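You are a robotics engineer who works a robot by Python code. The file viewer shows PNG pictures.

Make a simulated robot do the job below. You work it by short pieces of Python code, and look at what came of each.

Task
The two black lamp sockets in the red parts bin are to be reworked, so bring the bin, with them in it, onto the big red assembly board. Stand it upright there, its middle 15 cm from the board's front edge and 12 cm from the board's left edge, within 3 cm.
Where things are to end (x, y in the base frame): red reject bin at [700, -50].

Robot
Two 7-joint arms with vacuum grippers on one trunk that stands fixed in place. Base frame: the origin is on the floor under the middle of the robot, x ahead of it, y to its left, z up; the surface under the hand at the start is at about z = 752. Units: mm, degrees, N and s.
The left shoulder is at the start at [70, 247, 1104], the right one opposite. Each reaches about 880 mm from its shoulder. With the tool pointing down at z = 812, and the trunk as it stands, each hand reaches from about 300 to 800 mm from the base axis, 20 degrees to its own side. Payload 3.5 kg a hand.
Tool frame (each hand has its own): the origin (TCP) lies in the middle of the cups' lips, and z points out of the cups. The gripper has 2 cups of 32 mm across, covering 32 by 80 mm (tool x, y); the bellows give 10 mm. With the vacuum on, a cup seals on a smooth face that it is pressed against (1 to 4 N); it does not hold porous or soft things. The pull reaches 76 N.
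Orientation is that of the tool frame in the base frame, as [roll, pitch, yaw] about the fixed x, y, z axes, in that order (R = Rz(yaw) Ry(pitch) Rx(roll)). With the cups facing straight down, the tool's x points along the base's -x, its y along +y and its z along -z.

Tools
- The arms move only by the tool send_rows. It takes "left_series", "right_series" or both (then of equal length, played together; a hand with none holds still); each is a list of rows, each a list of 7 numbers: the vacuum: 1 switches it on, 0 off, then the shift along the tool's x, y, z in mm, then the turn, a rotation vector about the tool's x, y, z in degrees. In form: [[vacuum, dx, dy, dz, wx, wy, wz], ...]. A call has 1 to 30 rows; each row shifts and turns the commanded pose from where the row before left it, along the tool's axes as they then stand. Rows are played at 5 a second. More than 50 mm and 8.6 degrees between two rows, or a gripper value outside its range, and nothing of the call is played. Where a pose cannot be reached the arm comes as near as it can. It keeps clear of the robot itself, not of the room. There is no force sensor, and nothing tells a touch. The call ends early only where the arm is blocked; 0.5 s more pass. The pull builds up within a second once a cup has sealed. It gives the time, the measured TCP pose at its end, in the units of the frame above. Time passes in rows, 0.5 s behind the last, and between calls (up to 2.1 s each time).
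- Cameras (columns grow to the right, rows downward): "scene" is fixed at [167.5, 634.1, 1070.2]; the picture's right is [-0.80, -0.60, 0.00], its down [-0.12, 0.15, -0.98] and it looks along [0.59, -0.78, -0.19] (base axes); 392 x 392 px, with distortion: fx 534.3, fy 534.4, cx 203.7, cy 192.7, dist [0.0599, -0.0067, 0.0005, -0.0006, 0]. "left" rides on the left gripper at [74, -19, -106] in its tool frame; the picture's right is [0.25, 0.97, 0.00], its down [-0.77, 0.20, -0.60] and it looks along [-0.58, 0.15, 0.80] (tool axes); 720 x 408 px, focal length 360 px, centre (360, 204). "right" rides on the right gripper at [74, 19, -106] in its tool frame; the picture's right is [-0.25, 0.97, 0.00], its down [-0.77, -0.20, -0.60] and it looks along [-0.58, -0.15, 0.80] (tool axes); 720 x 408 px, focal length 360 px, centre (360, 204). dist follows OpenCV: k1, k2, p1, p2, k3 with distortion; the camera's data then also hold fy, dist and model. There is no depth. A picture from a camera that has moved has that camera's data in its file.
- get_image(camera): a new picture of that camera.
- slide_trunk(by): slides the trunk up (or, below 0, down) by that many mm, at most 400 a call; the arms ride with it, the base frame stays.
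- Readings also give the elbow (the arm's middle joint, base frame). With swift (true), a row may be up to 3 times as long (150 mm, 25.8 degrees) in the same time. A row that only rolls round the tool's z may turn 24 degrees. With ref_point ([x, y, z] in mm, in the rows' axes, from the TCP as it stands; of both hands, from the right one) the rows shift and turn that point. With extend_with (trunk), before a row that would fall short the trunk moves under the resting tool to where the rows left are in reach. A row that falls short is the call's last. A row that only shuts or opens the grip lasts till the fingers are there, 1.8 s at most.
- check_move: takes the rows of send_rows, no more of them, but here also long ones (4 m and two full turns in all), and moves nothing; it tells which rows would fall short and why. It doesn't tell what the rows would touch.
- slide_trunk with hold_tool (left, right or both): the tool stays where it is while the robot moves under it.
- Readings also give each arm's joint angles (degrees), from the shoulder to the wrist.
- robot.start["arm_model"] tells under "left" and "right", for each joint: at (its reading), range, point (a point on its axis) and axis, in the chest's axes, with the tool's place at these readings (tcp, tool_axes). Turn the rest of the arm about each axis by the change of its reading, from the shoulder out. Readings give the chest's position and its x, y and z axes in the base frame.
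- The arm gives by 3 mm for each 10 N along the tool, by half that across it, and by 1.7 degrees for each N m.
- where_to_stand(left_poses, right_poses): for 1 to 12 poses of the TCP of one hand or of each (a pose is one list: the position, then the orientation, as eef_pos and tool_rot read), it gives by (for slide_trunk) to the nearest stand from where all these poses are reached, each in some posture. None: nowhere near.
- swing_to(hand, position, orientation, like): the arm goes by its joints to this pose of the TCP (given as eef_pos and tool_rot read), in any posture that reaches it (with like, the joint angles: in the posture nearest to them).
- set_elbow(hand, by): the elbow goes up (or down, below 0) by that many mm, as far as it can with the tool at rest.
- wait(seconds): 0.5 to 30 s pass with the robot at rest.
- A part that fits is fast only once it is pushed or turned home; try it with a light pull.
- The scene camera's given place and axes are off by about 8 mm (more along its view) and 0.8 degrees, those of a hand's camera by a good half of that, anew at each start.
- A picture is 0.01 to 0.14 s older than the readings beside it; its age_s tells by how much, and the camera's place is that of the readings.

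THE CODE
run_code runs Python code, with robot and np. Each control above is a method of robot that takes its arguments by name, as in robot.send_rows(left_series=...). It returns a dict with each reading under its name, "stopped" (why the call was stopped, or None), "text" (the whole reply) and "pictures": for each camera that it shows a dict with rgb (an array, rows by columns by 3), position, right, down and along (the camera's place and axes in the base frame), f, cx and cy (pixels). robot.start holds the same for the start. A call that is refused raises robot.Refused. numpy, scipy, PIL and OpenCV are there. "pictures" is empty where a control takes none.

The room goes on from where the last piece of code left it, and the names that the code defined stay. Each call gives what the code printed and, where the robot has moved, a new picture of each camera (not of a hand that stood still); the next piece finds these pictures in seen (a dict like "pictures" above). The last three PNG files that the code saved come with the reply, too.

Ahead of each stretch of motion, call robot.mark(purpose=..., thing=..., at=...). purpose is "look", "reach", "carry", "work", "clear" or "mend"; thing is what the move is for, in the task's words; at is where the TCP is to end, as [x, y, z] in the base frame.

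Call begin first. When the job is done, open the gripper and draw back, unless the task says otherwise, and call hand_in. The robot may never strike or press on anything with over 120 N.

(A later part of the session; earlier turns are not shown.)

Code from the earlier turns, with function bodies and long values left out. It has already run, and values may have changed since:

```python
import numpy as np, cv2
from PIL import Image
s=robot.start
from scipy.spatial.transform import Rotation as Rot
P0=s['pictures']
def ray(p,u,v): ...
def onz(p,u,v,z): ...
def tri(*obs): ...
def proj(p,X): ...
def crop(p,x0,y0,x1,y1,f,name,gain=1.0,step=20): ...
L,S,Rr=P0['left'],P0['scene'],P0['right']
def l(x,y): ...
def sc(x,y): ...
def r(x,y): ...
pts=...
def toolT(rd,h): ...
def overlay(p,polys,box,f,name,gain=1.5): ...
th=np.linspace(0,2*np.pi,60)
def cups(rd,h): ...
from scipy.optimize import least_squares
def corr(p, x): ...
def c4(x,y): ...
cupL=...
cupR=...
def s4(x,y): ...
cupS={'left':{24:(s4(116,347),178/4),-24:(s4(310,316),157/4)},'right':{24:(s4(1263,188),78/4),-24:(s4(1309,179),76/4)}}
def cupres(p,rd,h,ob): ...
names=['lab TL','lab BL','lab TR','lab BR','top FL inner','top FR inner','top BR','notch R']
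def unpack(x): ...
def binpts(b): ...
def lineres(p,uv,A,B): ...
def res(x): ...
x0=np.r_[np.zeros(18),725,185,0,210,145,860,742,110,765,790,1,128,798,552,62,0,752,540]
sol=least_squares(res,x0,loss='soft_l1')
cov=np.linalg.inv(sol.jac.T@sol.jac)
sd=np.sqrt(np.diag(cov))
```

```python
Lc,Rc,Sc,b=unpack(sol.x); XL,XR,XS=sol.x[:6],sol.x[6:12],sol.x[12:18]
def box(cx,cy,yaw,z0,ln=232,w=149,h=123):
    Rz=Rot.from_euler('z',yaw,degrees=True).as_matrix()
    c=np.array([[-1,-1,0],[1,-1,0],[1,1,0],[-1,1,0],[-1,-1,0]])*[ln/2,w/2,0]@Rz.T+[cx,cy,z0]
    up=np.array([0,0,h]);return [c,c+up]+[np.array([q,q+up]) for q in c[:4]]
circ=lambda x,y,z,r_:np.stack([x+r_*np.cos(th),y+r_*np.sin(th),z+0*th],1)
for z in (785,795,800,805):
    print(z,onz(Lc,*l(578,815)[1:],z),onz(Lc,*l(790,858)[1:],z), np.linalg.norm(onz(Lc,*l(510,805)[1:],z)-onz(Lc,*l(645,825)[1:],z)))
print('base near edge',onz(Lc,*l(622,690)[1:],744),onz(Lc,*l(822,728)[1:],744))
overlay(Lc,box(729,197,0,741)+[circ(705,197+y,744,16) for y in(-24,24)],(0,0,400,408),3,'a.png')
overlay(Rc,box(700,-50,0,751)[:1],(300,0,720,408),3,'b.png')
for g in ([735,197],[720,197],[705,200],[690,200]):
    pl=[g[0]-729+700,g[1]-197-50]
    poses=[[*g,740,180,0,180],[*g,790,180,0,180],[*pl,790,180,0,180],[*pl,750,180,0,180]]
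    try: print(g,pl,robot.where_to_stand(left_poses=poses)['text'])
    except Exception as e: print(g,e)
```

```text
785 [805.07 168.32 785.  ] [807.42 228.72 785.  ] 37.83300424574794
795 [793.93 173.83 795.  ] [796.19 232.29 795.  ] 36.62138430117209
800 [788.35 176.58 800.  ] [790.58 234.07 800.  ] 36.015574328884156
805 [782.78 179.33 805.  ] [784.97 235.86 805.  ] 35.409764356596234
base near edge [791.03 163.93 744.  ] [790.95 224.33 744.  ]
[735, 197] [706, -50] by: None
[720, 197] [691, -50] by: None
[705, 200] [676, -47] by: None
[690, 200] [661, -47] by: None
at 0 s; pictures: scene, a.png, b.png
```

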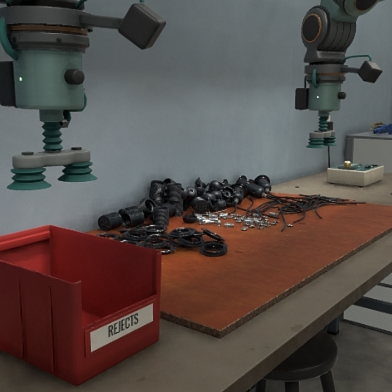

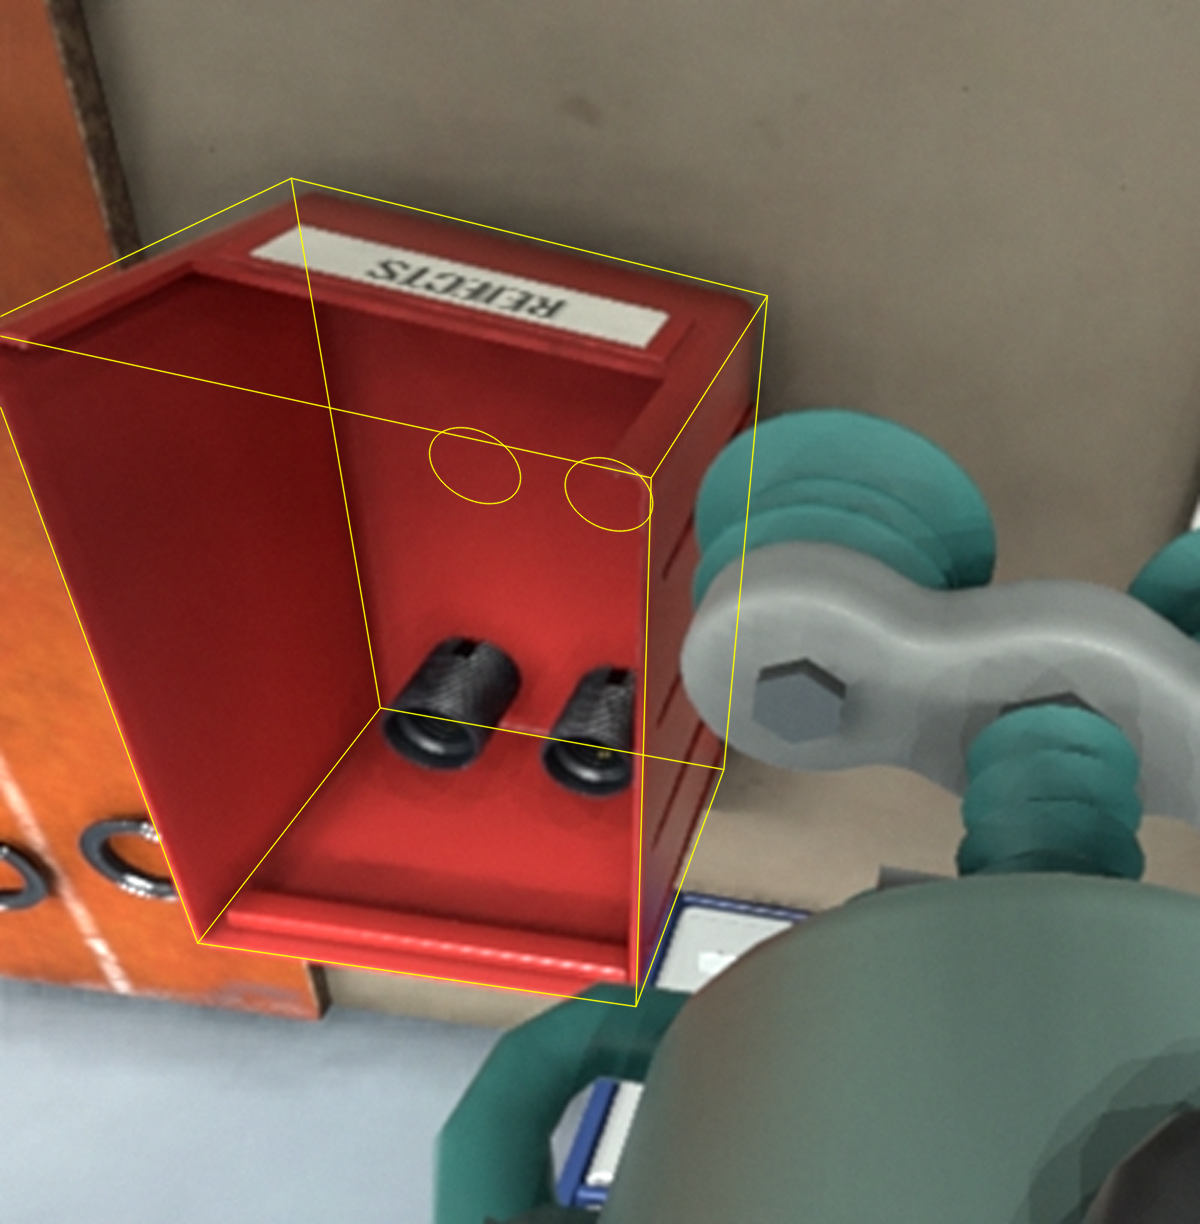

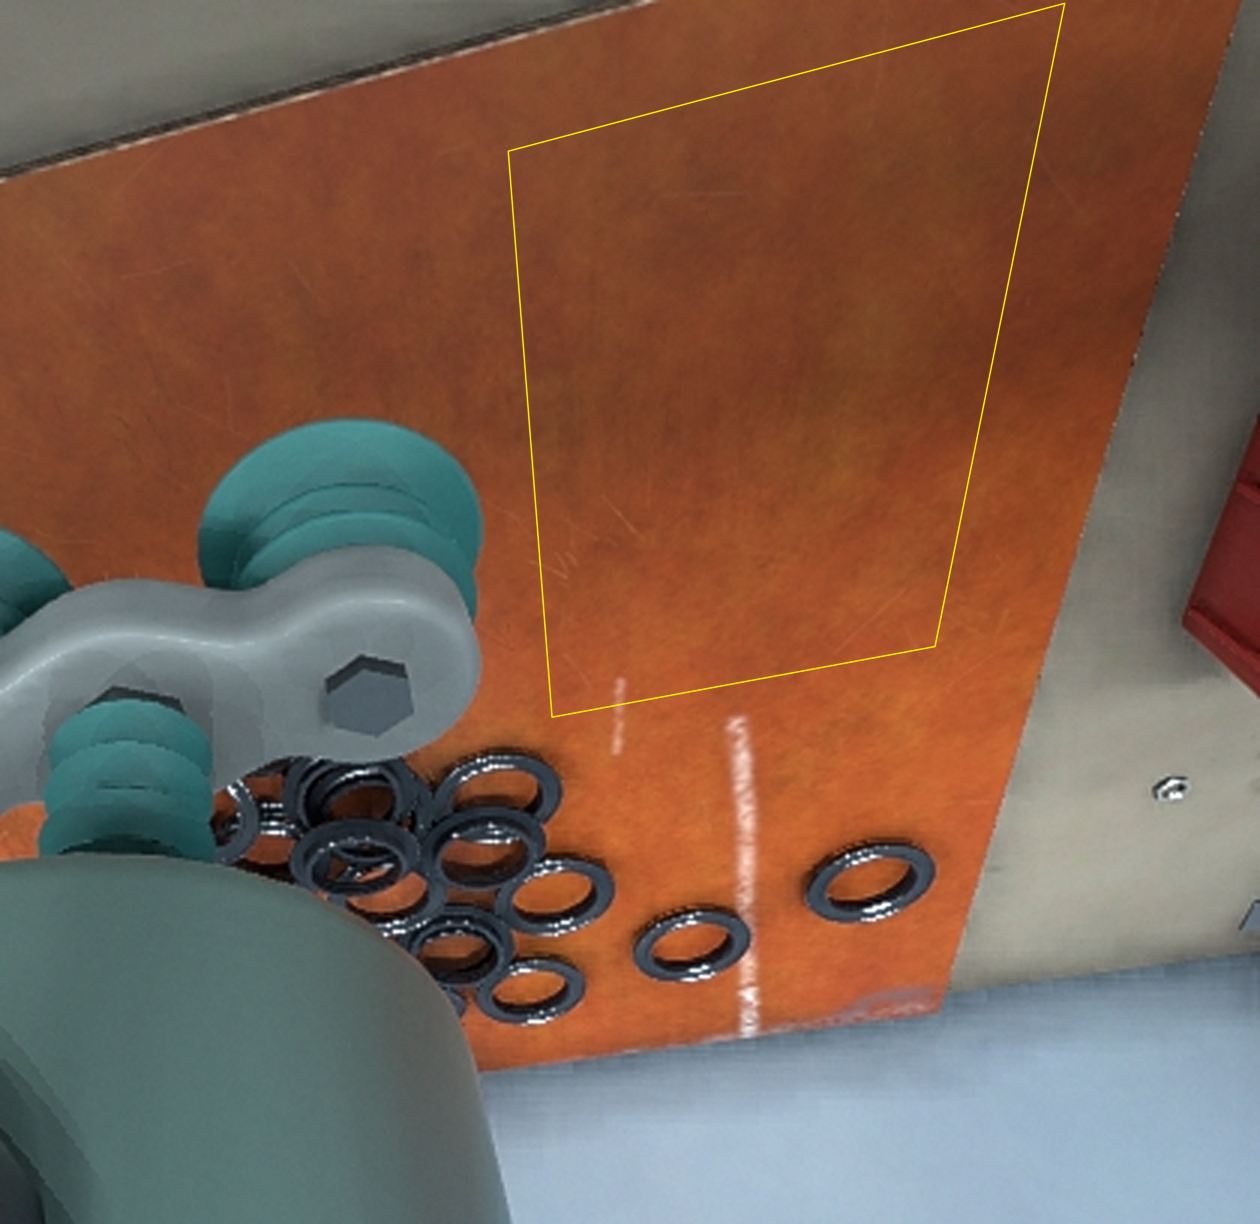

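```python
AM=s['arm_model']
def fk(h,q,chest=np.array([0.6,-0.1,1104.1]),allp=False):
    m=AM[h];R=np.eye(3);t=np.zeros(3);P=[];Ax=[]
    for i in range(7):
        a=np.array(m['axis'][i]);a=a/np.linalg.norm(a);p=np.array(m['point'][i])
        P.append(R@p+t+chest);Ax.append(R@a)
        Ri=Rot.from_rotvec(a*np.radians(q[i]-m['at'][i])).as_matrix()
        t=t+R@(p-Ri@p);R=R@Ri
    T=R@np.array(m['tcp'])+t+chest;RT=R@np.array(m['tool_axes']).T
    return (T,RT,np.array(P),np.array(Ax)) if allp else (T,RT)
def ik(h,pos,Rm,q0,dz=None,w=0.0,marg=1.):
    rg=np.array(AM[h]['range'],float);lo=rg[:,0]+marg;hi=rg[:,1]-marg
    free=dz is None
    def f(x):
        ch=np.array([0.6,-0.1,1104.1+(x[7] if free else dz)])
        T,R=fk(h,x[:7],ch)
        return np.r_[T-pos,Rot.from_matrix(R@Rm.T).as_rotvec()*500,w*(x[:7]-q0[:7])]
    x0=np.clip(q0[:7],lo+.01,hi-.01)
    if free: x0=np.r_[x0,-100];lo=np.r_[lo,-600];hi=np.r_[hi,240]
    r_=least_squares(f,x0,bounds=(lo,hi),max_nfev=150)
    return r_.x,np.linalg.norm(r_.fun[:3]),np.degrees(np.linalg.norm(r_.fun[3:6])/500)
Rd=Rot.from_euler('xyz',[180,0,180],degrees=True).as_matrix()
qL=np.array(s['left_joint angles']);qR=np.array(s['right_joint angles'])
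for pos in ([729,197,742],[705,197,742],[700,-50,752],[676,-47,752],[661,-47,752],[640,-47,752]):
    print(pos,ik('left',np.array(pos),Rd,qL), robot.where_to_stand(left_poses=[[*pos,180,0,180]])['text'])
for pos in ([700,-50,752],[676,-47,752],[690,100,752],[680,50,752],[650,150,752]):
    print('R',pos,ik('right',np.array(pos),Rd,qR), robot.where_to_stand(right_poses=[[*pos,180,0,180]])['text'])
```

```text
[729, 197, 742] (array([ 112.87,   -4.3 ,   -1.88,   45.53,   -8.78,  -67.09,   11.32, -181.98]), np.float64(5.362597410144533e-13), np.float64(2.7830565492576474e-14)) by: None
[705, 197, 742] (array([ 117.8 ,   -5.17,   -2.98,   56.79,  -10.33,  -60.61,   12.2 , -176.07]), np.float64(1.054288360989597e-12), np.float64(1.4603797492210535e-14)) by: -100.0
[700, -50, 752] (array([  97.49,  -22.  ,    1.55,    9.73,  -25.58,  -86.55,   47.57, -189.03]), np.float64(9.11489559299394), np.float64(0.40097707758307155)) by: None
[676, -47, 752] (array([ 113.95,  -22.  ,    7.48,   26.7 ,  -21.84,  -85.07,   44.87, -271.78]), np.float64(4.5257723795925184e-13), np.float64(2.7080747770480542e-14)) by: None
[661, -47, 752] (array([ 116.75,  -22.  ,   22.79,   47.14,   26.13,  -65.34,    5.34, -185.75]), np.float64(7.770936309121232), np.float64(0.5586069171044704)) by: None
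[640, -47, 752] (array([ 116.54,  -21.67,   28.67,   50.13,   35.61,  -60.77,   -0.27, -171.19]), np.float64(1.3796244387938543e-13), np.float64(1.5433074649339654e-14)) by: -100.0
R [700, -50, 752] (array([  98.84,  -18.84,   22.12,   23.24,   54.22,  -66.3 ,  -29.84, -122.15]), np.float64(7.533428621004656e-13), np.float64(1.49927489526945e-13)) by: None
R [676, -47, 752] (array([ 103.75,  -12.74,   36.44,   40.72,   56.47,  -50.1 ,  -27.4 , -103.07]), np.float64(1.1443268148207978e-12), np.float64(2.5914344873736147e-13)) by: -100.0
R [690, 100, 752] (array([ 105.11,  -22.  ,    6.9 ,   13.39,  -38.64,  -89.37,   61.61, -253.73]), np.float64(40.78007154275459), np.float64(1.8356661783624872)) by: None
R [680, 50, 752] (array([ 106.94,  -22.  ,    5.23,   17.86,  -29.7 ,  -87.5 ,   52.22, -246.69]), np.float64(7.57353233062234e-13), np.float64(4.2801914245433864e-14)) by: None
R [650, 150, 752] (array([ 110.18,  -22.  ,   46.1 ,   48.38,   53.94,  -45.95,   -9.79, -136.  ]), np.float64(63.96274277062882), np.float64(4.0897384443000036)) by: None
at 0 s; pictures: scene
```

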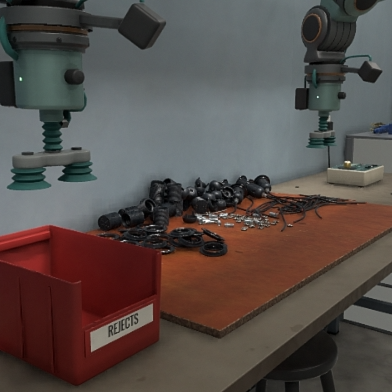

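```python
def rows_abs(cur,Rcur,wps,vac):
    out=[];p=np.array(cur,float);R=Rcur
    for i,w in enumerate(wps):
        pos=np.array(w[:3],float);Rn=Rd if len(w)==3 else (Rot.from_euler('z',w[3],degrees=True).as_matrix()@Rd)
        v=vac if np.isscalar(vac) else vac[i]
        out.append([v,*(R.T@(pos-p)),*np.degrees(Rot.from_matrix(R.T@Rn).as_rotvec())]);p,R=pos,Rn
    return [[float(x) for x in r_] for r_ in out]
tL,RL=toolT(s,'left')
for dz in (-120,-170,-220):
  for off in ((-25,15),(-35,15),(-45,15)):
    g=np.array([729+off[0],197+off[1]]);e=np.array([700+off[0],-50+off[1]])
    w=[[*g,900-dz],[*g,738-dz],[*g,785-dz],[*e,785-dz],[*e,748-dz],[*e,800-dz],[e[0]-40,e[1]+10,900-dz]]
    o=robot.check_move(left_series=rows_abs(tL,RL,w,0))
    print(dz,off,o['text'])
```

```text
-120 (-25, 15) left hand would fall short: row 7 (row 7: the arm would meet the robot's body; short by 70.0 mm and 0.0 degrees; the last pose is in reach with the trunk moved by 50.0 mm; with extend_with the robot looks for a place from which the rows are in reach)
-120 (-35, 15) left hand would fall short: row 4, 6 (row 4: the arm would meet the robot's body; short by 21.0 mm and 0.0 degrees; another posture of the arm reaches the last pose; with extend_with the robot looks for a place from which the rows are in reach)
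-120 (-45, 15) every row is in reach
-170 (-25, 15) every row is in reach
-170 (-35, 15) every row is in reach
-170 (-45, 15) left hand would fall short: row 4, 6, 7 (row 4: the arm would meet the robot's body; short by 11.0 mm and 0.0 degrees; the last pose is in reach with the trunk moved by 50.0 mm; with extend_with the robot looks for a place from which the rows are in reach)
-220 (-25, 15) every row is in reach
-220 (-35, 15) every row is in reach
-220 (-45, 15) every row is in reach
at 0 s; pictures: scene
```

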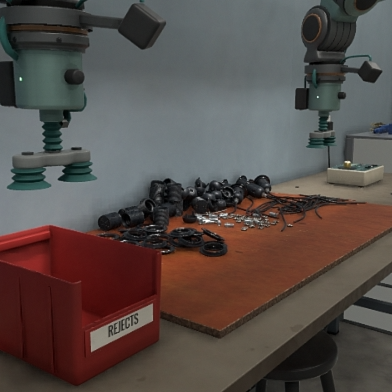

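```python
for dz in (-170,-200,-230,-260):
  for off in ((0,15),(-10,15),(-18,15),(-25,15),(-25,0),(-35,15)):
    g=np.array([729+off[0],197+off[1]]);e=np.array([700+off[0],-50+off[1]])
    w=[[*(tL[:2]+(g-tL[:2])*k/4),996+(790-dz-996)*k/4] for k in range(1,5)]+[[*g,738-dz],[*g,780-dz]]
    w+=[[*(g+(e-g)*k/12),780-dz] for k in range(1,13)]+[[*e,760-dz],[*e,748-dz],[*e,790-dz],[e[0]-5,e[1],840-dz],[e[0]-40,e[1]+10,900-dz]]
    o=robot.check_move(left_series=rows_abs(tL,RL,w,0))
    print(dz,off,o['text'][:230])
```

```text
-170 (0, 15) every row is in reach
-170 (-10, 15) every row is in reach
-170 (-18, 15) every row is in reach
-170 (-25, 15) every row is in reach
-170 (-25, 0) every row is in reach
-170 (-35, 15) every row is in reach
-200 (0, 15) left hand would fall short: row 22 (row 22: joint 2 at its end (1 is at the shoulder); short by 24.0 mm and 0.0 degrees; another posture of the arm reaches the last pose; with extend_with the robot looks for a place from which the
-200 (-10, 15) every row is in reach
-200 (-18, 15) every row is in reach
-200 (-25, 15) every row is in reach
-200 (-25, 0) every row is in reach
-200 (-35, 15) every row is in reach
-230 (0, 15) left hand would fall short: row 18, 21, 22 (row 18: joint 2 at its end (1 is at the shoulder); short by 10.0 mm and 0.0 degrees; another posture of the arm reaches the last pose; with extend_with the robot looks for a place from w
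-230 (-10, 15) every row is in reach
-230 (-18, 15) every row is in reach
-230 (-25, 15) every row is in reach
-230 (-25, 0) every row is in reach
-230 (-35, 15) every row is in reach
-260 (0, 15) left hand would fall short: row 18, 19, 20, 21, 22, 23 (row 18: joint 2 at its end (1 is at the shoulder); short by 22.0 mm and 0.0 degrees; the last pose is in reach with the trunk moved by 50.0 mm; with extend_with the robot loo
-260 (-10, 15) left hand would fall short: row 22 (row 22: joint 2 at its end (1 is at the shoulder); short by 42.0 mm and 0.0 degrees; another posture of the arm reaches the last pose; with extend_with the robot looks for a place from which the
-260 (-18, 15) left hand would fall short: row 22 (row 22: the arm would meet the robot's body; short by 8.0 mm and 0.0 degrees; another posture of the arm reaches the last pose; with extend_with the robot looks for a place from which the rows a
-260 (-25, 15) every row is in reach
-260 (-25, 0) left hand would fall short: row 22 (row 22: the arm would meet the robot's body; short by 24.0 mm and 0.0 degrees; the last pose is in reach with the trunk moved by 200.0 mm; with extend_with the robot looks for a place from which
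-260 (-35, 15) every row is in reach
at 0 s; pictures: scene
```

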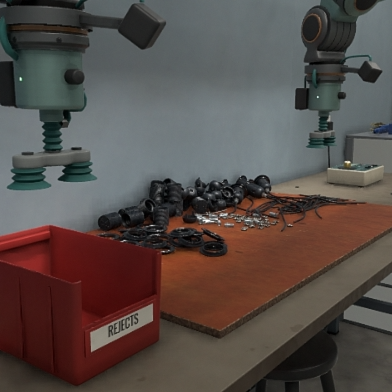

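```python
def ease(n):
    u=np.arange(1,n+1)/n;return u*u*(3-2*u)
g=np.array([711,209,965.])
w=[tL+(g-tL)*k for k in ease(8)]
rows=rows_abs(tL,RL,w,0)
print(robot.check_move(left_series=rows)['text'])
robot.mark(purpose='reach',thing='red parts bin',at=[711,209,742])
o1=robot.send_rows(left_series=rows)
print(o1['text'])
```

```text
every row is in reach
time: 2.1
left_eef_pos: [710.3, 207.2, 964.6]
left_tool_rot: [180.0, -0.1, 180.0]
left_joint angles: [120.8, -3.5, -0.7, 54.1, -6.0, -66.5, 8.1]
left_elbow: [392.1, 225.9, 1259.5]
right_eef_pos: [550.4, -219.4, 981.0]
right_tool_rot: [-180.0, 0.1, 179.9]
right_joint angles: [133.7, 22.9, 43.4, 97.0, 59.0, -36.2, -22.5]
right_elbow: [329.8, -365.7, 1316.9]
left joints allow a turn about the tool's z of: [240.0, -230.0]
trunk travel left (down, up): [-600.0, 240.0]
chest position: [0.6, -0.1, 1104.1]
chest axes: [[1.0, 0.0001, -0.0001], [-0.0001, 1.0, 0.0], [0.0001, 0.0, 1.0]]
at 2 s; pictures: scene, left
```

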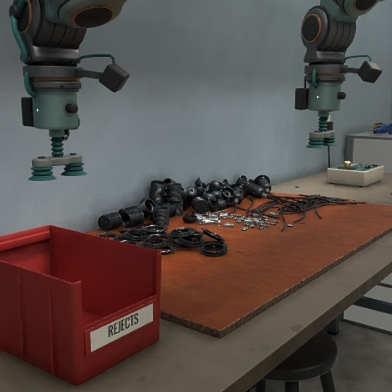

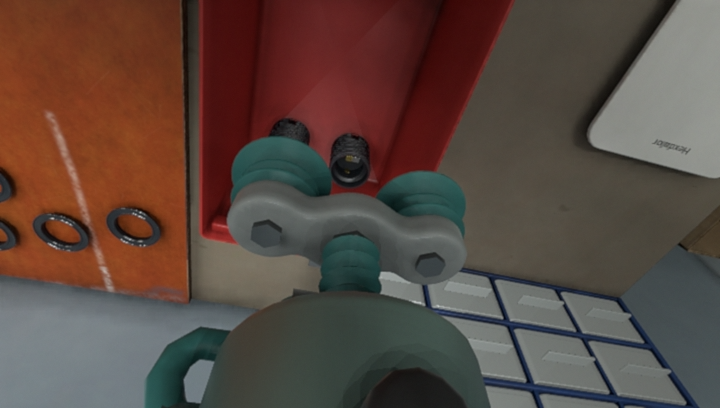

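```python
L1=seen['left'];S1=seen['scene'];print({k:v for k,v in L1.items() if k!='rgb'})
L1c=corr(L1,XL);S1c=corr(S1,XS)
board=[np.array([[556.6,-600,750.3],[556.6,70.4,750.3]]),np.array([[700,69.6,750.3],[1091,67.6,750.3],[1090,-200,750.3]])]
side=[np.array([[680,y,864],[845,y,864]]) for y in (197.4-74.5,197.4+74.5)]+[np.array([[845,122.9,864],[845,271.9,864]])]+[np.array([[680,y,743],[843,y,743]]) for y in (197.4-72.5,197.4+72.5)]
overlay(L1c,side+board[1:]+[circ(711,209+y,743,16) for y in(-24,24)]+cups(o1,'left'),(100,0,620,340),2,'a.png')
overlay(S1c,box(729.2,197.4,0,741)+cups(o1,'left')+board,(0,0,260,392),3,'b.png')
print(onz(L1c,350,134,744),onz(L1c,350,169,790),onz(L1c,291,118,744))
print(tri((L1c,350,169),(Lc,*l(790,858)[1:])),tri((L1c,189,302),(Lc,*l(425,1198)[1:])),tri((L1c,133,226),(Rc,*r(270,880)[1:])))
```

```text
{'position': array([ 635.8,  186.9, 1071. ]), 'right': array([-0.25,  0.97,  0.  ]), 'down': array([0.77, 0.2 , 0.6 ]), 'along': array([ 0.58,  0.15, -0.8 ]), 'f': 360.2, 'cx': 360.0, 'cy': 204.0, 'age_s': 0.052}
[793.18 222.38 744.  ] [804.24 226.05 790.  ] [791.41 164.72 744.  ]
(array([809.2, 227.5, 782.7]), [0.7, 0.7]) (array([1079. ,   72.3,  757.1]), [0.2, 0.2]) (array([957.4,  14. , 755.4]), [0.9, 0.9])
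at 2 s; pictures: a.png, b.png
```

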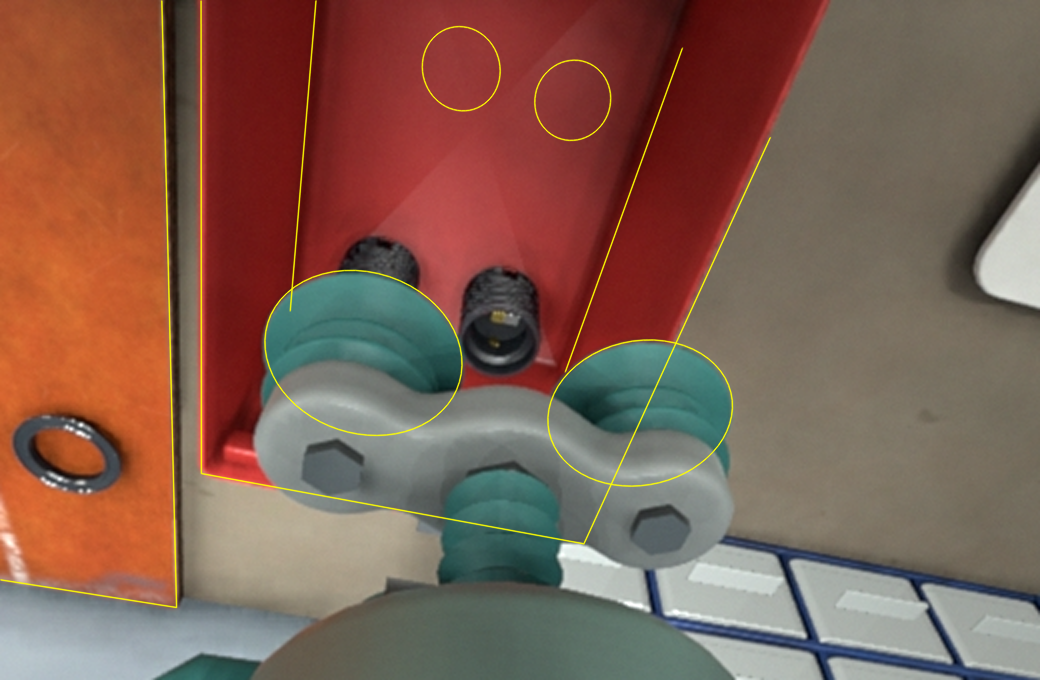

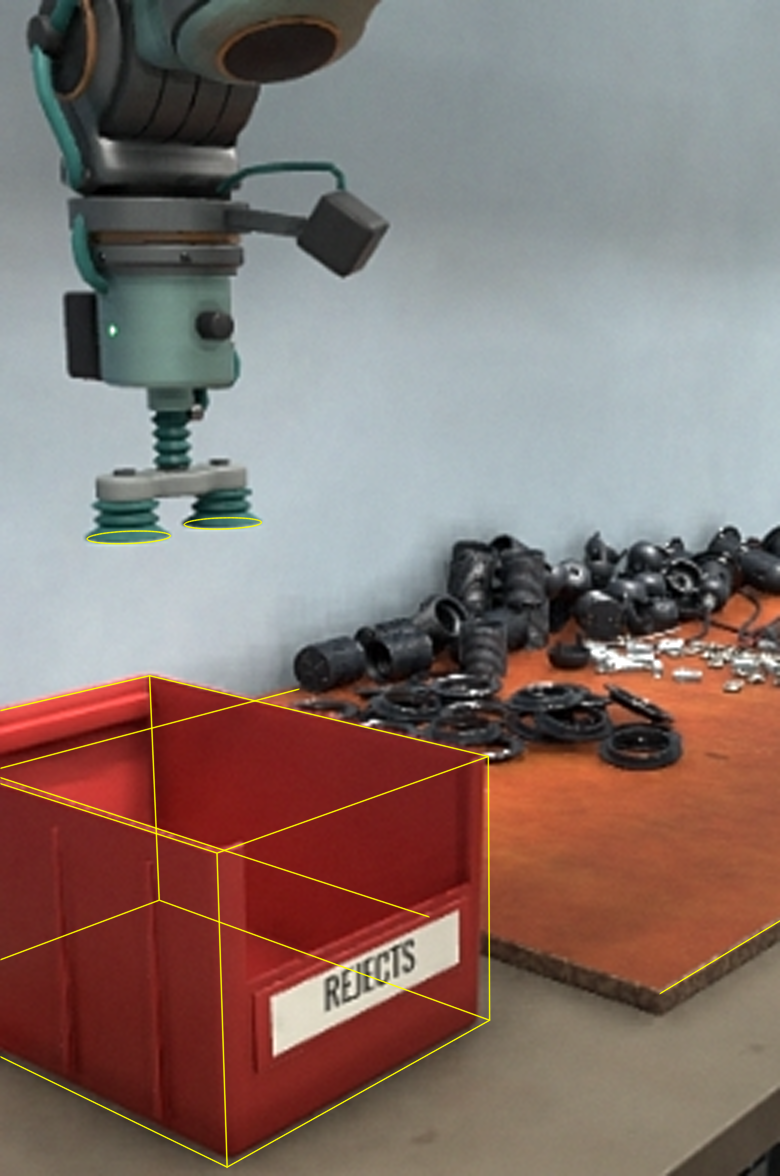

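```python
robot.mark(purpose='reach',thing='red parts bin',at=[711,208,742])
o2=robot.slide_trunk(by=-180,hold_tool='right')
print(o2['text'])
```

```text
time: 5.3
left_eef_pos: [710.3, 206.9, 785.7]
left_tool_rot: [180.0, 0.0, 180.0]
left_joint angles: [120.9, -3.4, -0.4, 54.3, -5.3, -66.5, 7.6]
left_elbow: [392.1, 223.5, 1079.5]
right_eef_pos: [551.7, -219.8, 982.2]
right_tool_rot: [-180.0, 0.1, 179.9]
right_joint angles: [149.4, 10.9, 34.9, 78.4, 70.7, -63.3, -41.4]
right_elbow: [272.4, -298.2, 1214.5]
trunk travel left (down, up): [-420.0, 420.0]
chest position: [-0.8, 0.6, 924.6]
chest axes: [[1.0, 0.0, -0.0003], [0.0, 1.0, -0.0001], [0.0003, 0.0001, 1.0]]
at 5 s; pictures: scene, left
```

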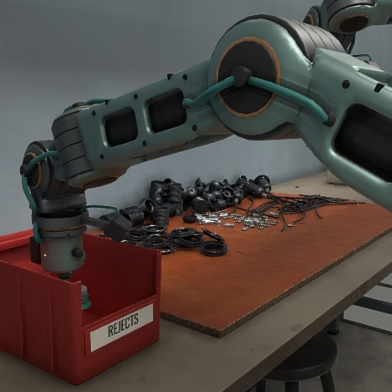

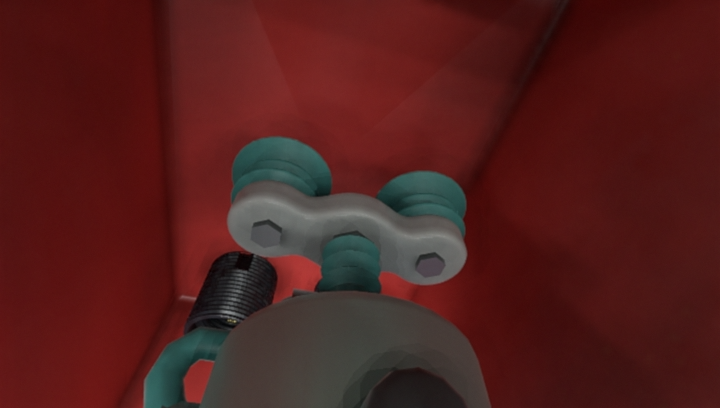

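```python
L2=seen['left'];L2c=corr(L2,XL)
crop(L2,160,230,320,350,6,'a.png',2.2,10);crop(L1,250,100,400,200,6,'b.png',2.2,10);crop(L,110,195,230,275,8,'c.png',2.2,10)
t2,R2=toolT(o2,'left')
g=np.array([711,208.]);e=g+[702-729.2,-50-197.4]
w=[[*g,760],[*g,738],[*g,778]]+[[*(g+(e-g)*k),778] for k in ease(14)]+[[*e,760],[*e,748],[*e,790],[e[0]-3,e[1],840],[e[0]-20,e[1]+10,890],[e[0]-60,e[1]+40,920]]
print(e,robot.check_move(left_series=rows_abs(t2,R2,w,0))['text'])
```

```text
[683.8 -39.4] every row is in reach
at 5 s; pictures: scene, a.png, b.png, c.png
```

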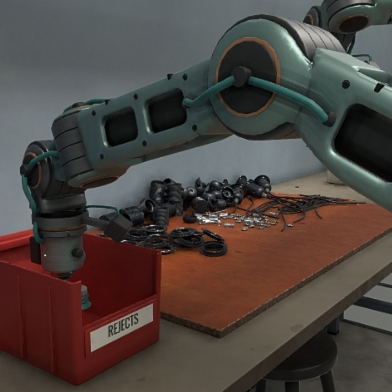

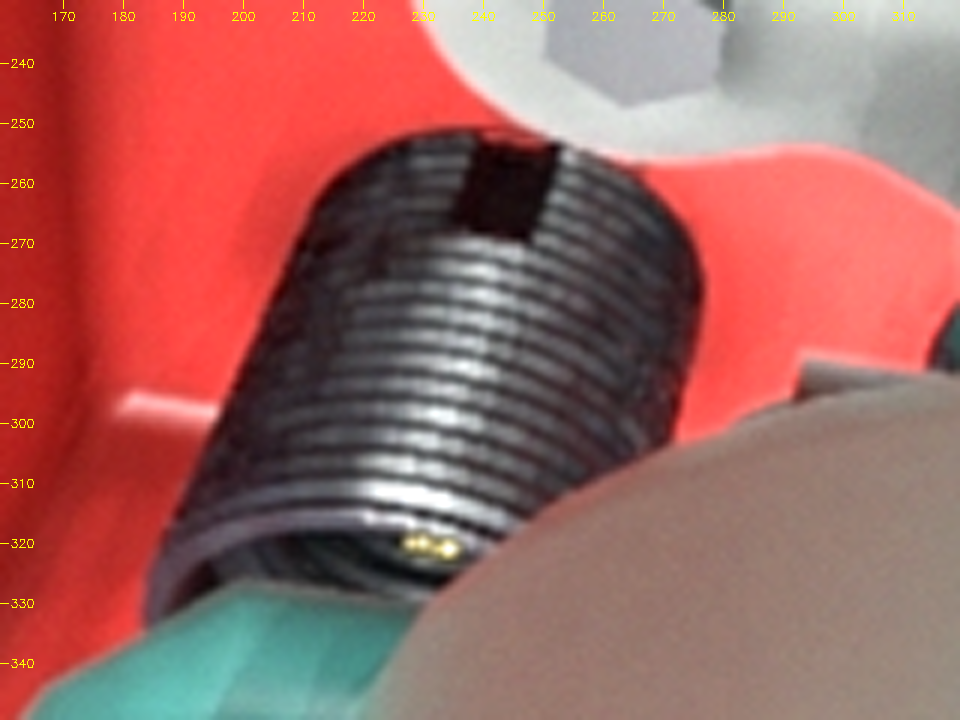

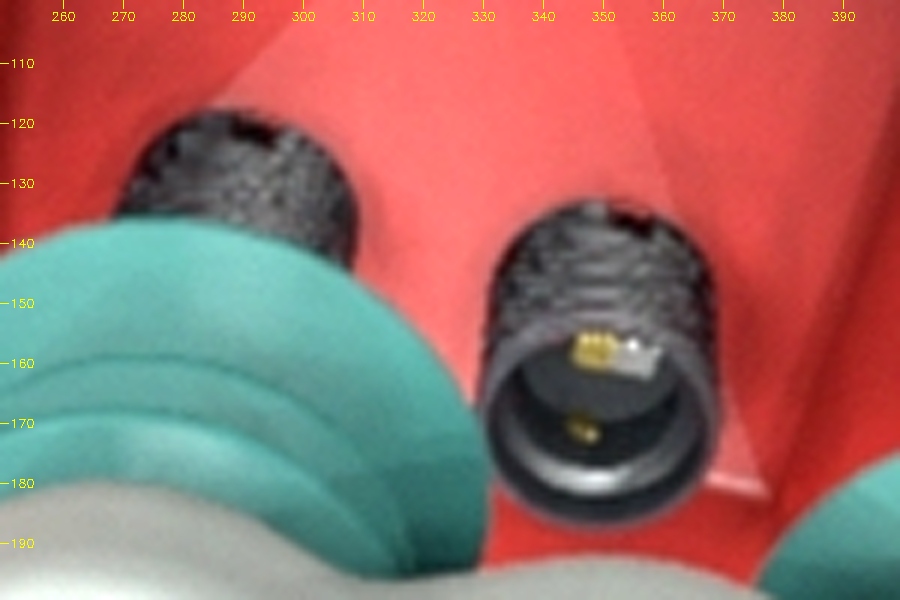

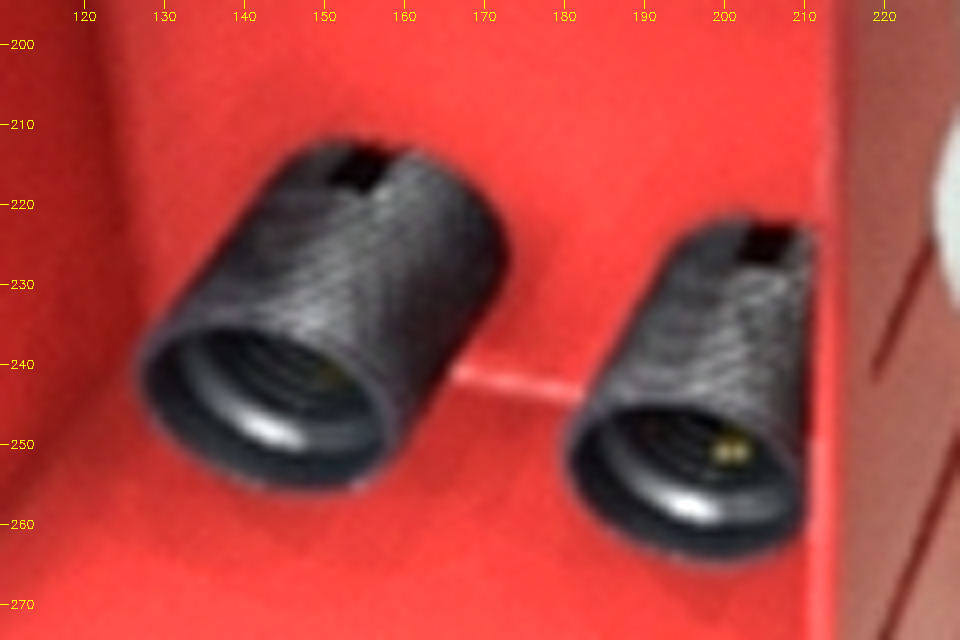

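```python
print(tri((L2c,245.5,252),(L1c,291.5,118.3),(Lc,155.5,212.3)))
print(tri((L2c,245.5,252),(L1c,291.5,118.3)),tri((L2c,245.5,252),(Lc,155.5,212.3)))
print('notch top',tri((L2c,241,268),(L1c,291,123),(Lc,153.5,218)))
```

```text
(array([790.3, 166.1, 745.5]), [1.6, 0.9, 0.9])
(array([792. , 166.3, 743.5]), [1.1, 1.1]) (array([782.9, 168.9, 752.6]), [0.3, 0.3])
notch top (array([790.6, 167.3, 756. ]), [1.0, 0.9, 0.5])
at 5 s; pictures: none, as the robot has not moved
```

```python
cmd=t2.copy()
w=[[710.8,207.5,775],[711,208,760],[711,208,749],[711,208,742],[711,208,738],[711,208,738],[711,208,738]]
rows=rows_abs(t2,R2,w,[0,0,0,1,1,1,1])
robot.mark(purpose='reach',thing='red parts bin',at=[711,208,738])
o3=robot.send_rows(left_series=rows)
print(o3['text'])
```

```text
time: 6.9
left_eef_pos: [711.0, 208.6, 744.4]
left_tool_rot: [179.9, -0.1, 180.0]
left_joint angles: [116.9, -3.5, -0.9, 54.1, -5.0, -62.8, 7.2]
left_elbow: [403.3, 226.1, 1058.3]
right_eef_pos: [549.1, -220.9, 980.7]
right_tool_rot: [179.9, 0.2, 179.9]
right_joint angles: [149.3, 11.0, 35.0, 78.6, 70.6, -63.1, -41.2]
right_elbow: [272.4, -298.2, 1214.5]
left joints allow a turn about the tool's z of: [240.0, -230.0]
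trunk travel left (down, up): [-420.0, 420.0]
chest position: [-0.8, -0.6, 923.8]
chest axes: [[1.0, 0.0, 0.0014], [0.0, 1.0, 0.0006], [-0.0014, -0.0006, 1.0]]
at 7 s; pictures: scene, left
```

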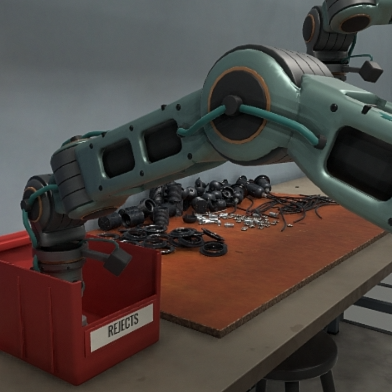

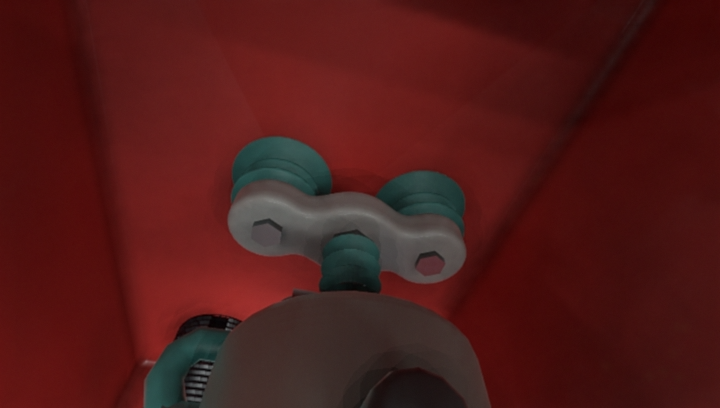

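```python
w=[[711,208,z] for z in (742,748,757,768,776,780)]
rows=rows_abs([711,208,738],Rd,w,1)
robot.mark(purpose='carry',thing='red parts bin',at=[684,-39,754])
o4=robot.send_rows(left_series=rows)
print(o4['text'])
```

```text
time: 8.5
left_eef_pos: [710.8, 208.3, 780.0]
left_tool_rot: [179.8, -0.2, -180.0]
left_joint angles: [120.0, -3.4, -0.4, 53.7, -5.1, -66.5, 7.4]
left_elbow: [392.9, 224.0, 1074.8]
right_eef_pos: [551.8, -219.5, 980.7]
right_tool_rot: [-180.0, 0.1, 179.9]
right_joint angles: [149.4, 10.9, 35.0, 78.5, 70.7, -63.2, -41.3]
right_elbow: [272.4, -298.2, 1214.5]
left joints allow a turn about the tool's z of: [240.0, -230.0]
trunk travel left (down, up): [-420.0, 420.0]
chest position: [-0.3, 0.0, 924.7]
chest axes: [[1.0, 0.0, -0.0004], [0.0, 1.0, 0.0], [0.0004, 0.0, 1.0]]
at 8 s; pictures: scene, left
```

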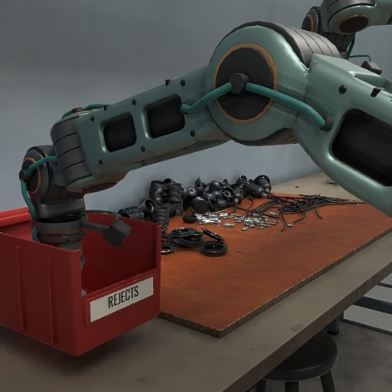

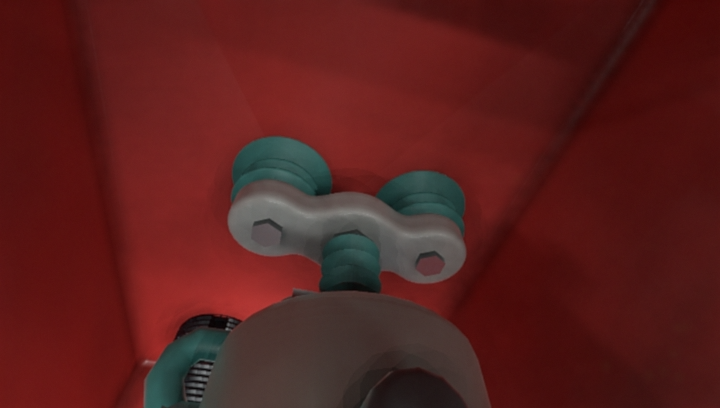

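```python
g=np.array([711,208.]);e=np.array([684.5,-39.])
ks=ease(15);zs=[780]*11+[779,777,773,768]
w=[[*(g+(e-g)*k),z] for k,z in zip(ks,zs)]+[[*e,762],[*e,757],[*e,754],[*e,752]]
rows=rows_abs([711,208,780],Rd,w,1)
c=robot.check_move(left_series=rows)['text'];print(c)
if 'every row' in c:
    robot.mark(purpose='carry',thing='red parts bin',at=[684.5,-39,753])
    o5=robot.send_rows(left_series=rows)
    print(o5['text'])
    R5=robot.get_image(camera='right')['pictures']['right']
    overlay(corr(R5,XR),box(702.7,-50,0,751),(300,0,720,408),3,'a.png')
```

```text
every row is in reach
time: 12.9
left_eef_pos: [683.7, -39.6, 757.4]
left_tool_rot: [179.9, 0.2, -179.9]
left_joint angles: [109.2, -23.0, 2.2, 32.2, -20.2, -74.6, 42.1]
left_elbow: [391.0, 106.0, 1000.3]
right_eef_pos: [550.3, -221.4, 981.6]
right_tool_rot: [-180.0, 0.1, 179.9]
right_joint angles: [149.5, 10.6, 34.6, 78.1, 70.8, -63.7, -41.7]
right_elbow: [270.0, -295.6, 1215.7]
left joints allow a turn about the tool's z of: [230.0, 0.0]
trunk travel left (down, up): [-420.0, 420.0]
chest position: [-0.8, 0.0, 922.5]
chest axes: [[1.0, 0.0, 0.0005], [0.0, 1.0, 0.0001], [-0.0005, -0.0001, 1.0]]
at 13 s; pictures: scene, left, a.png
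```

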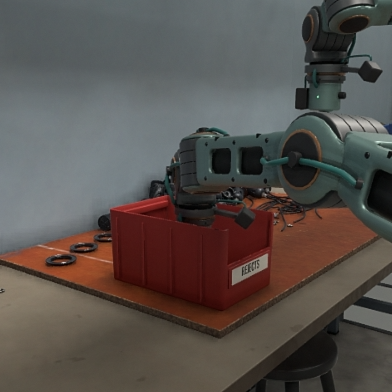

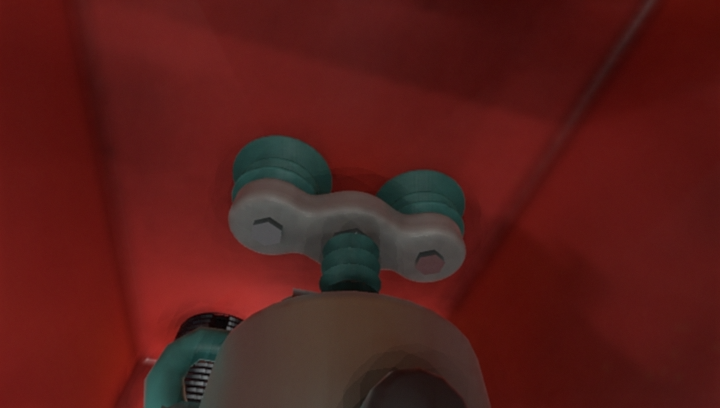

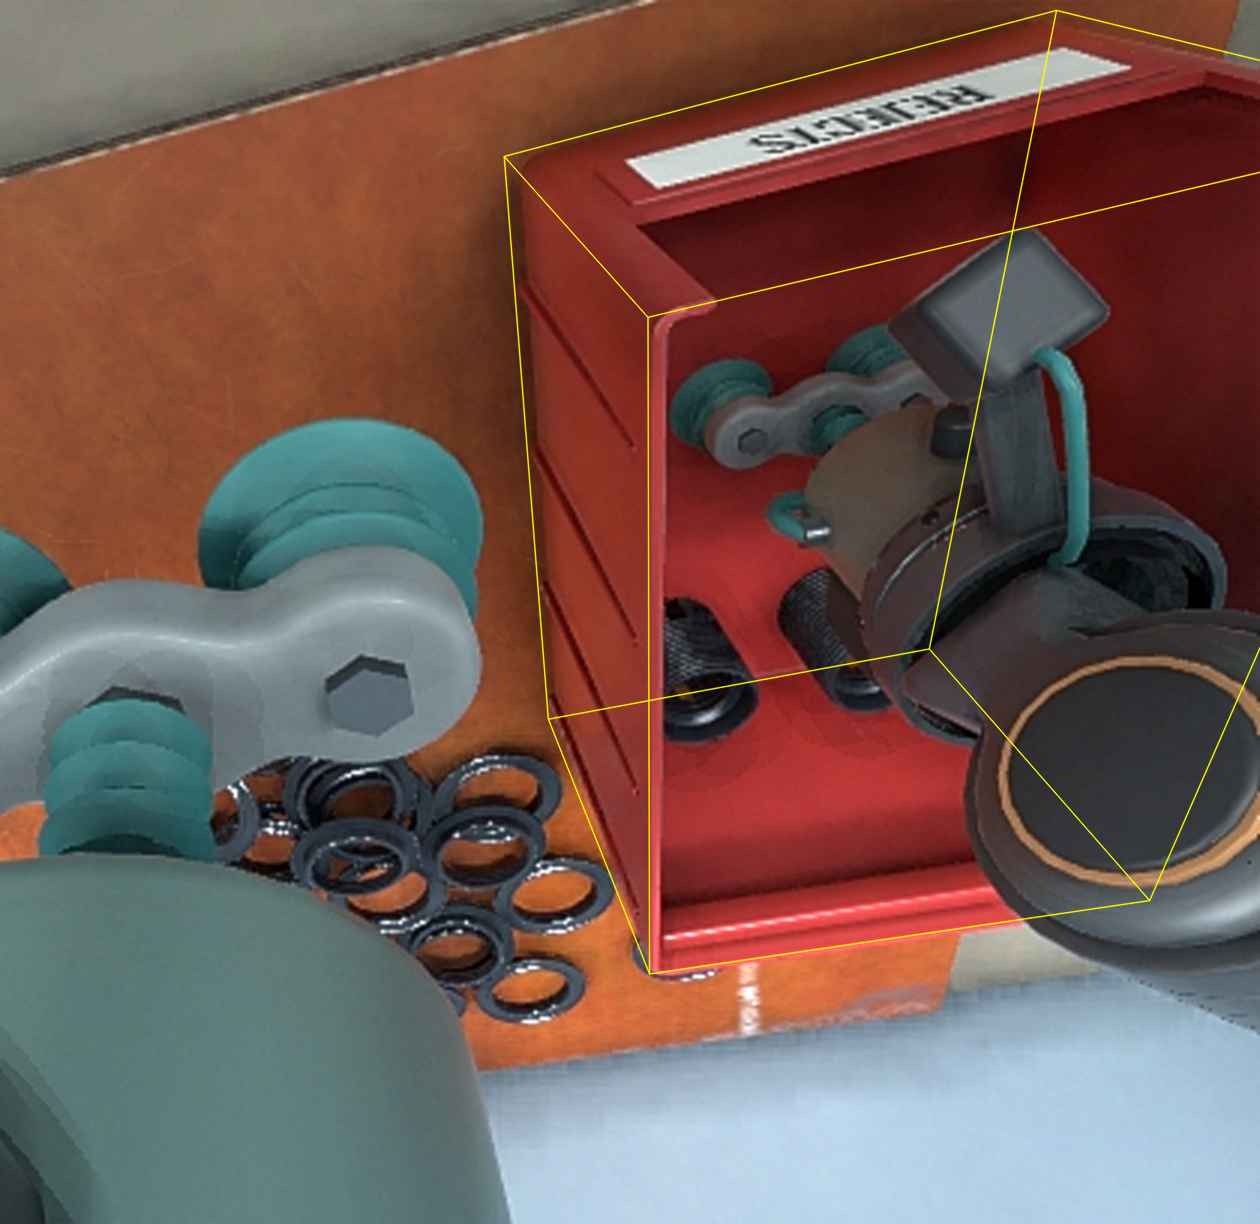

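```python
w=[[*e,752],[*e,753],[*e,755],[*e,757],[*e,762],[*e,775],[e[0]-1,e[1],797],[e[0]-2,e[1],825],[e[0]-5,e[1],856],[e[0]-12,e[1]+2,886],[e[0]-28,e[1]+10,912],[e[0]-52,e[1]+28,932],[e[0]-78,e[1]+52,944],[e[0]-98,e[1]+72,949],[e[0]-106,e[1]+80,950]]
rows=rows_abs([*e,752],Rd,w,0)
c=robot.check_move(left_series=rows)['text'];print(c)
if 'every row' in c:
    robot.mark(purpose='clear',thing='red parts bin',at=[float(x) for x in w[-1]])
    o6=robot.send_rows(left_series=rows)
    print(o6['text'])
    R6=robot.get_image(camera='right')['pictures']['right']
    overlay(corr(R6,XR),box(702.7,-50,0,752),(300,0,720,408),3,'a.png')
```

```text
left hand would fall short: row 14, 15 (row 14: the arm would meet the robot's body; short by 5.0 mm and 0.0 degrees; another posture of the arm reaches the last pose; with extend_with the robot looks for a place from which the rows are in reach)
at 13 s; pictures: scene
```

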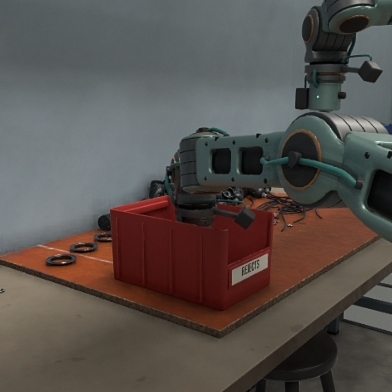

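```python
w=[[*e,752],[*e,753],[*e,755],[*e,757],[*e,762],[*e,775],[e[0]-1,e[1],797],[e[0]-2,e[1],825],[e[0]-4,e[1]+1,856],[e[0]-8,e[1]+4,886],[e[0]-16,e[1]+18,912],[e[0]-28,e[1]+44,930],[e[0]-41,e[1]+76,940],[e[0]-51,e[1]+102,944],[e[0]-55,e[1]+113,945]]
rows=rows_abs([*e,752],Rd,w,0)
c=robot.check_move(left_series=rows)['text'];print(c)
if 'every row' in c:
    robot.mark(purpose='clear',thing='red parts bin',at=[float(x) for x in w[-1]])
    o6=robot.send_rows(left_series=rows)
    print(o6['text'])
    R6=robot.get_image(camera='right')['pictures']['right']
    overlay(corr(R6,XR),box(702.7,-50,0,752),(300,0,720,408),3,'a.png')
```

```text
every row is in reach
time: 16.5
left_eef_pos: [629.3, 74.0, 945.7]
left_tool_rot: [-180.0, 0.3, -180.0]
left_joint angles: [140.5, -11.8, 4.8, 60.5, -28.3, -77.2, 39.0]
left_elbow: [314.8, 174.2, 1170.8]
right_eef_pos: [550.8, -221.3, 981.2]
right_tool_rot: [-180.0, 0.1, 179.9]
right_joint angles: [149.5, 10.6, 34.6, 78.1, 70.8, -63.8, -41.8]
right_elbow: [272.0, -294.4, 1214.7]
left joints allow a turn about the tool's z of: [270.0, -220.0]
trunk travel left (down, up): [-420.0, 420.0]
chest position: [-0.3, 0.1, 922.3]
chest axes: [[1.0, 0.0, -0.0001], [0.0, 1.0, 0.0], [0.0001, 0.0, 1.0]]
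at 17 s; pictures: scene, left, a.png
```

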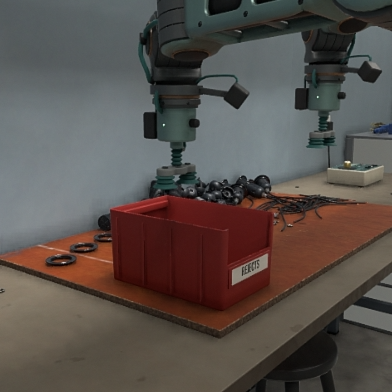

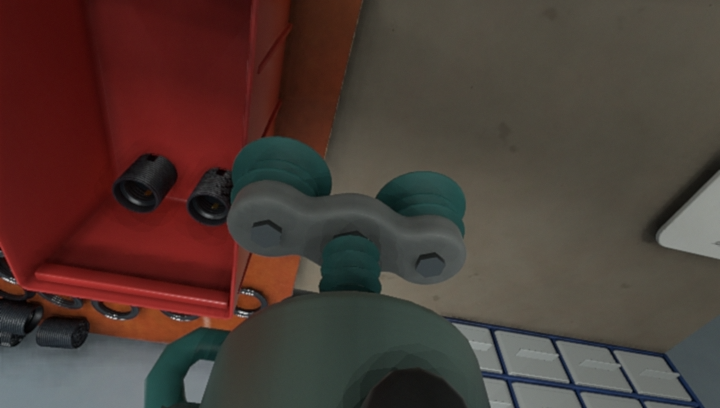

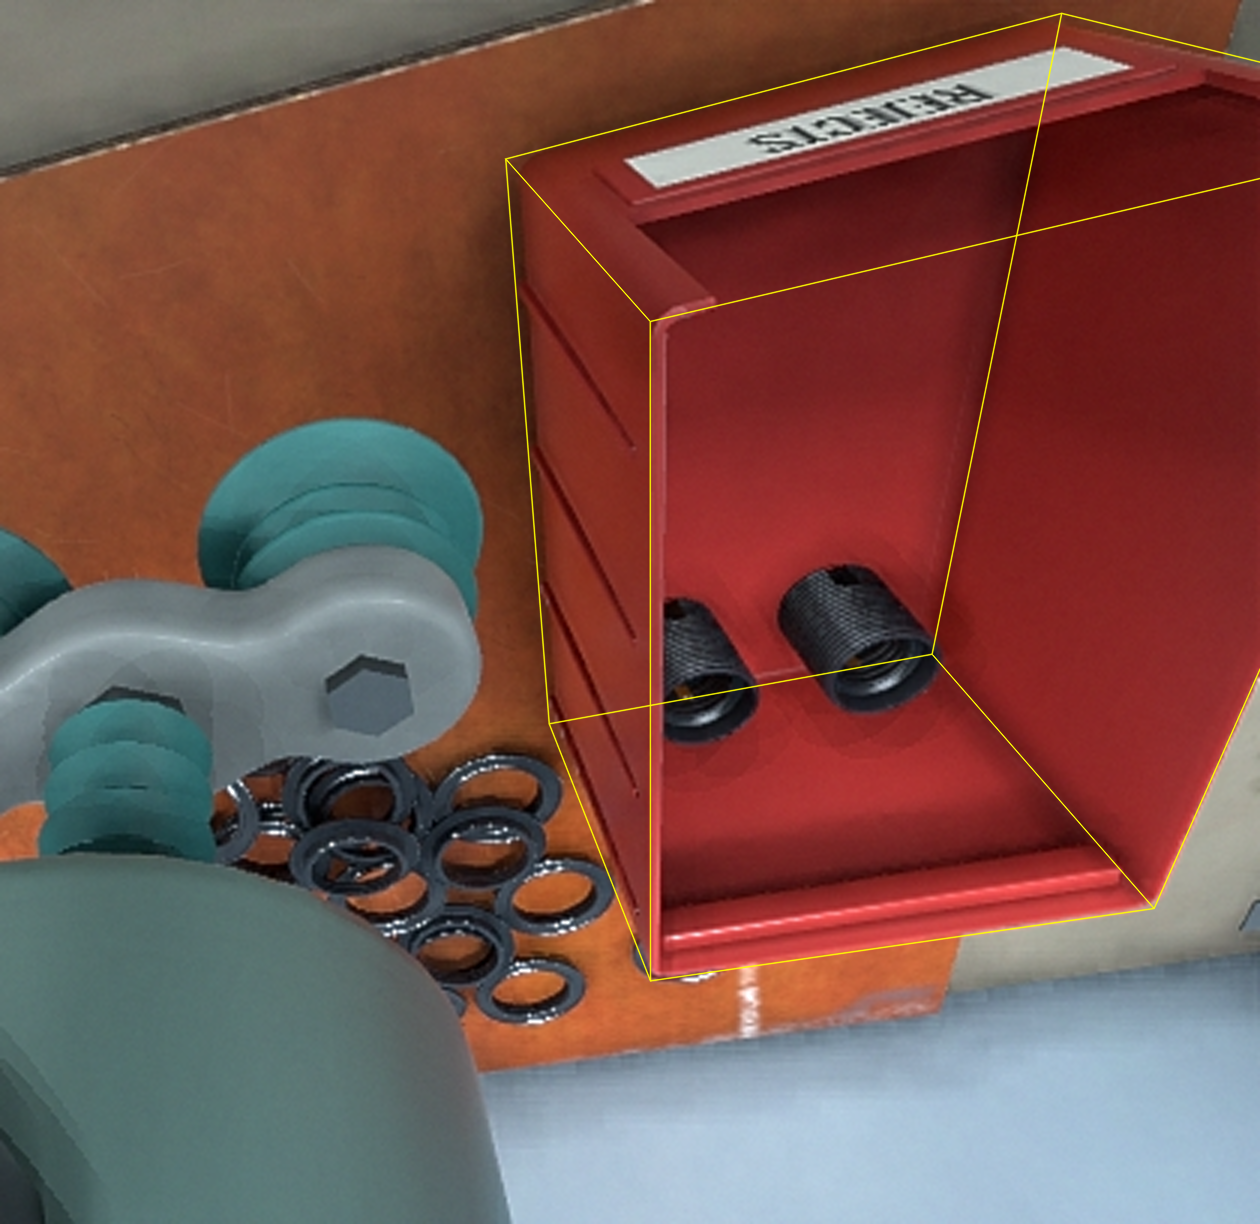

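```python
R6c=corr(R6,XR);L6c=corr(seen['left'],XL);S6c=corr(seen['scene'],XS)
rr=lambda x,y:(R6c,300+x/3-.5,y/3-.5)
BR=tri(rr(655,975),(S6c,168,196));BL=tri(rr(1152,908),(L6c,231,316),(S6c,111,209));print(BR,BL)
z=875
FR=onz(*rr(667,318),z);print('front right top',FR,'front left top',onz(S6c,224,231,z))
back=(BR[0]+BL[0])/2;mid=np.array([(back[0]+FR[0])/2,back[1]]);print('middle',mid)
fe=onz(*rr(640,3),752);le=onz(L6c,340,100,752);print(fe,le,'from front',mid[0]-fe[0],'from left',le[1]-mid[1])
```

```text
(array([ 813.2, -123.6,  876. ]), [0.7, 0.7]) (array([814.4,  22.2, 875.9]), [1.5, 1.1, 0.8])
front right top [ 586.92 -121.14  875.  ] front left top [585.07  20.92 875.  ]
middle [700.36 -50.7 ]
[555.37 -86.13 752.  ] [671.1   71.21 752.  ] from front 144.99487181849577 from left 121.91368633004956
at 17 s; pictures: none, as the robot has not moved
```

Request:
hand_in()

```text
Handed in.
```

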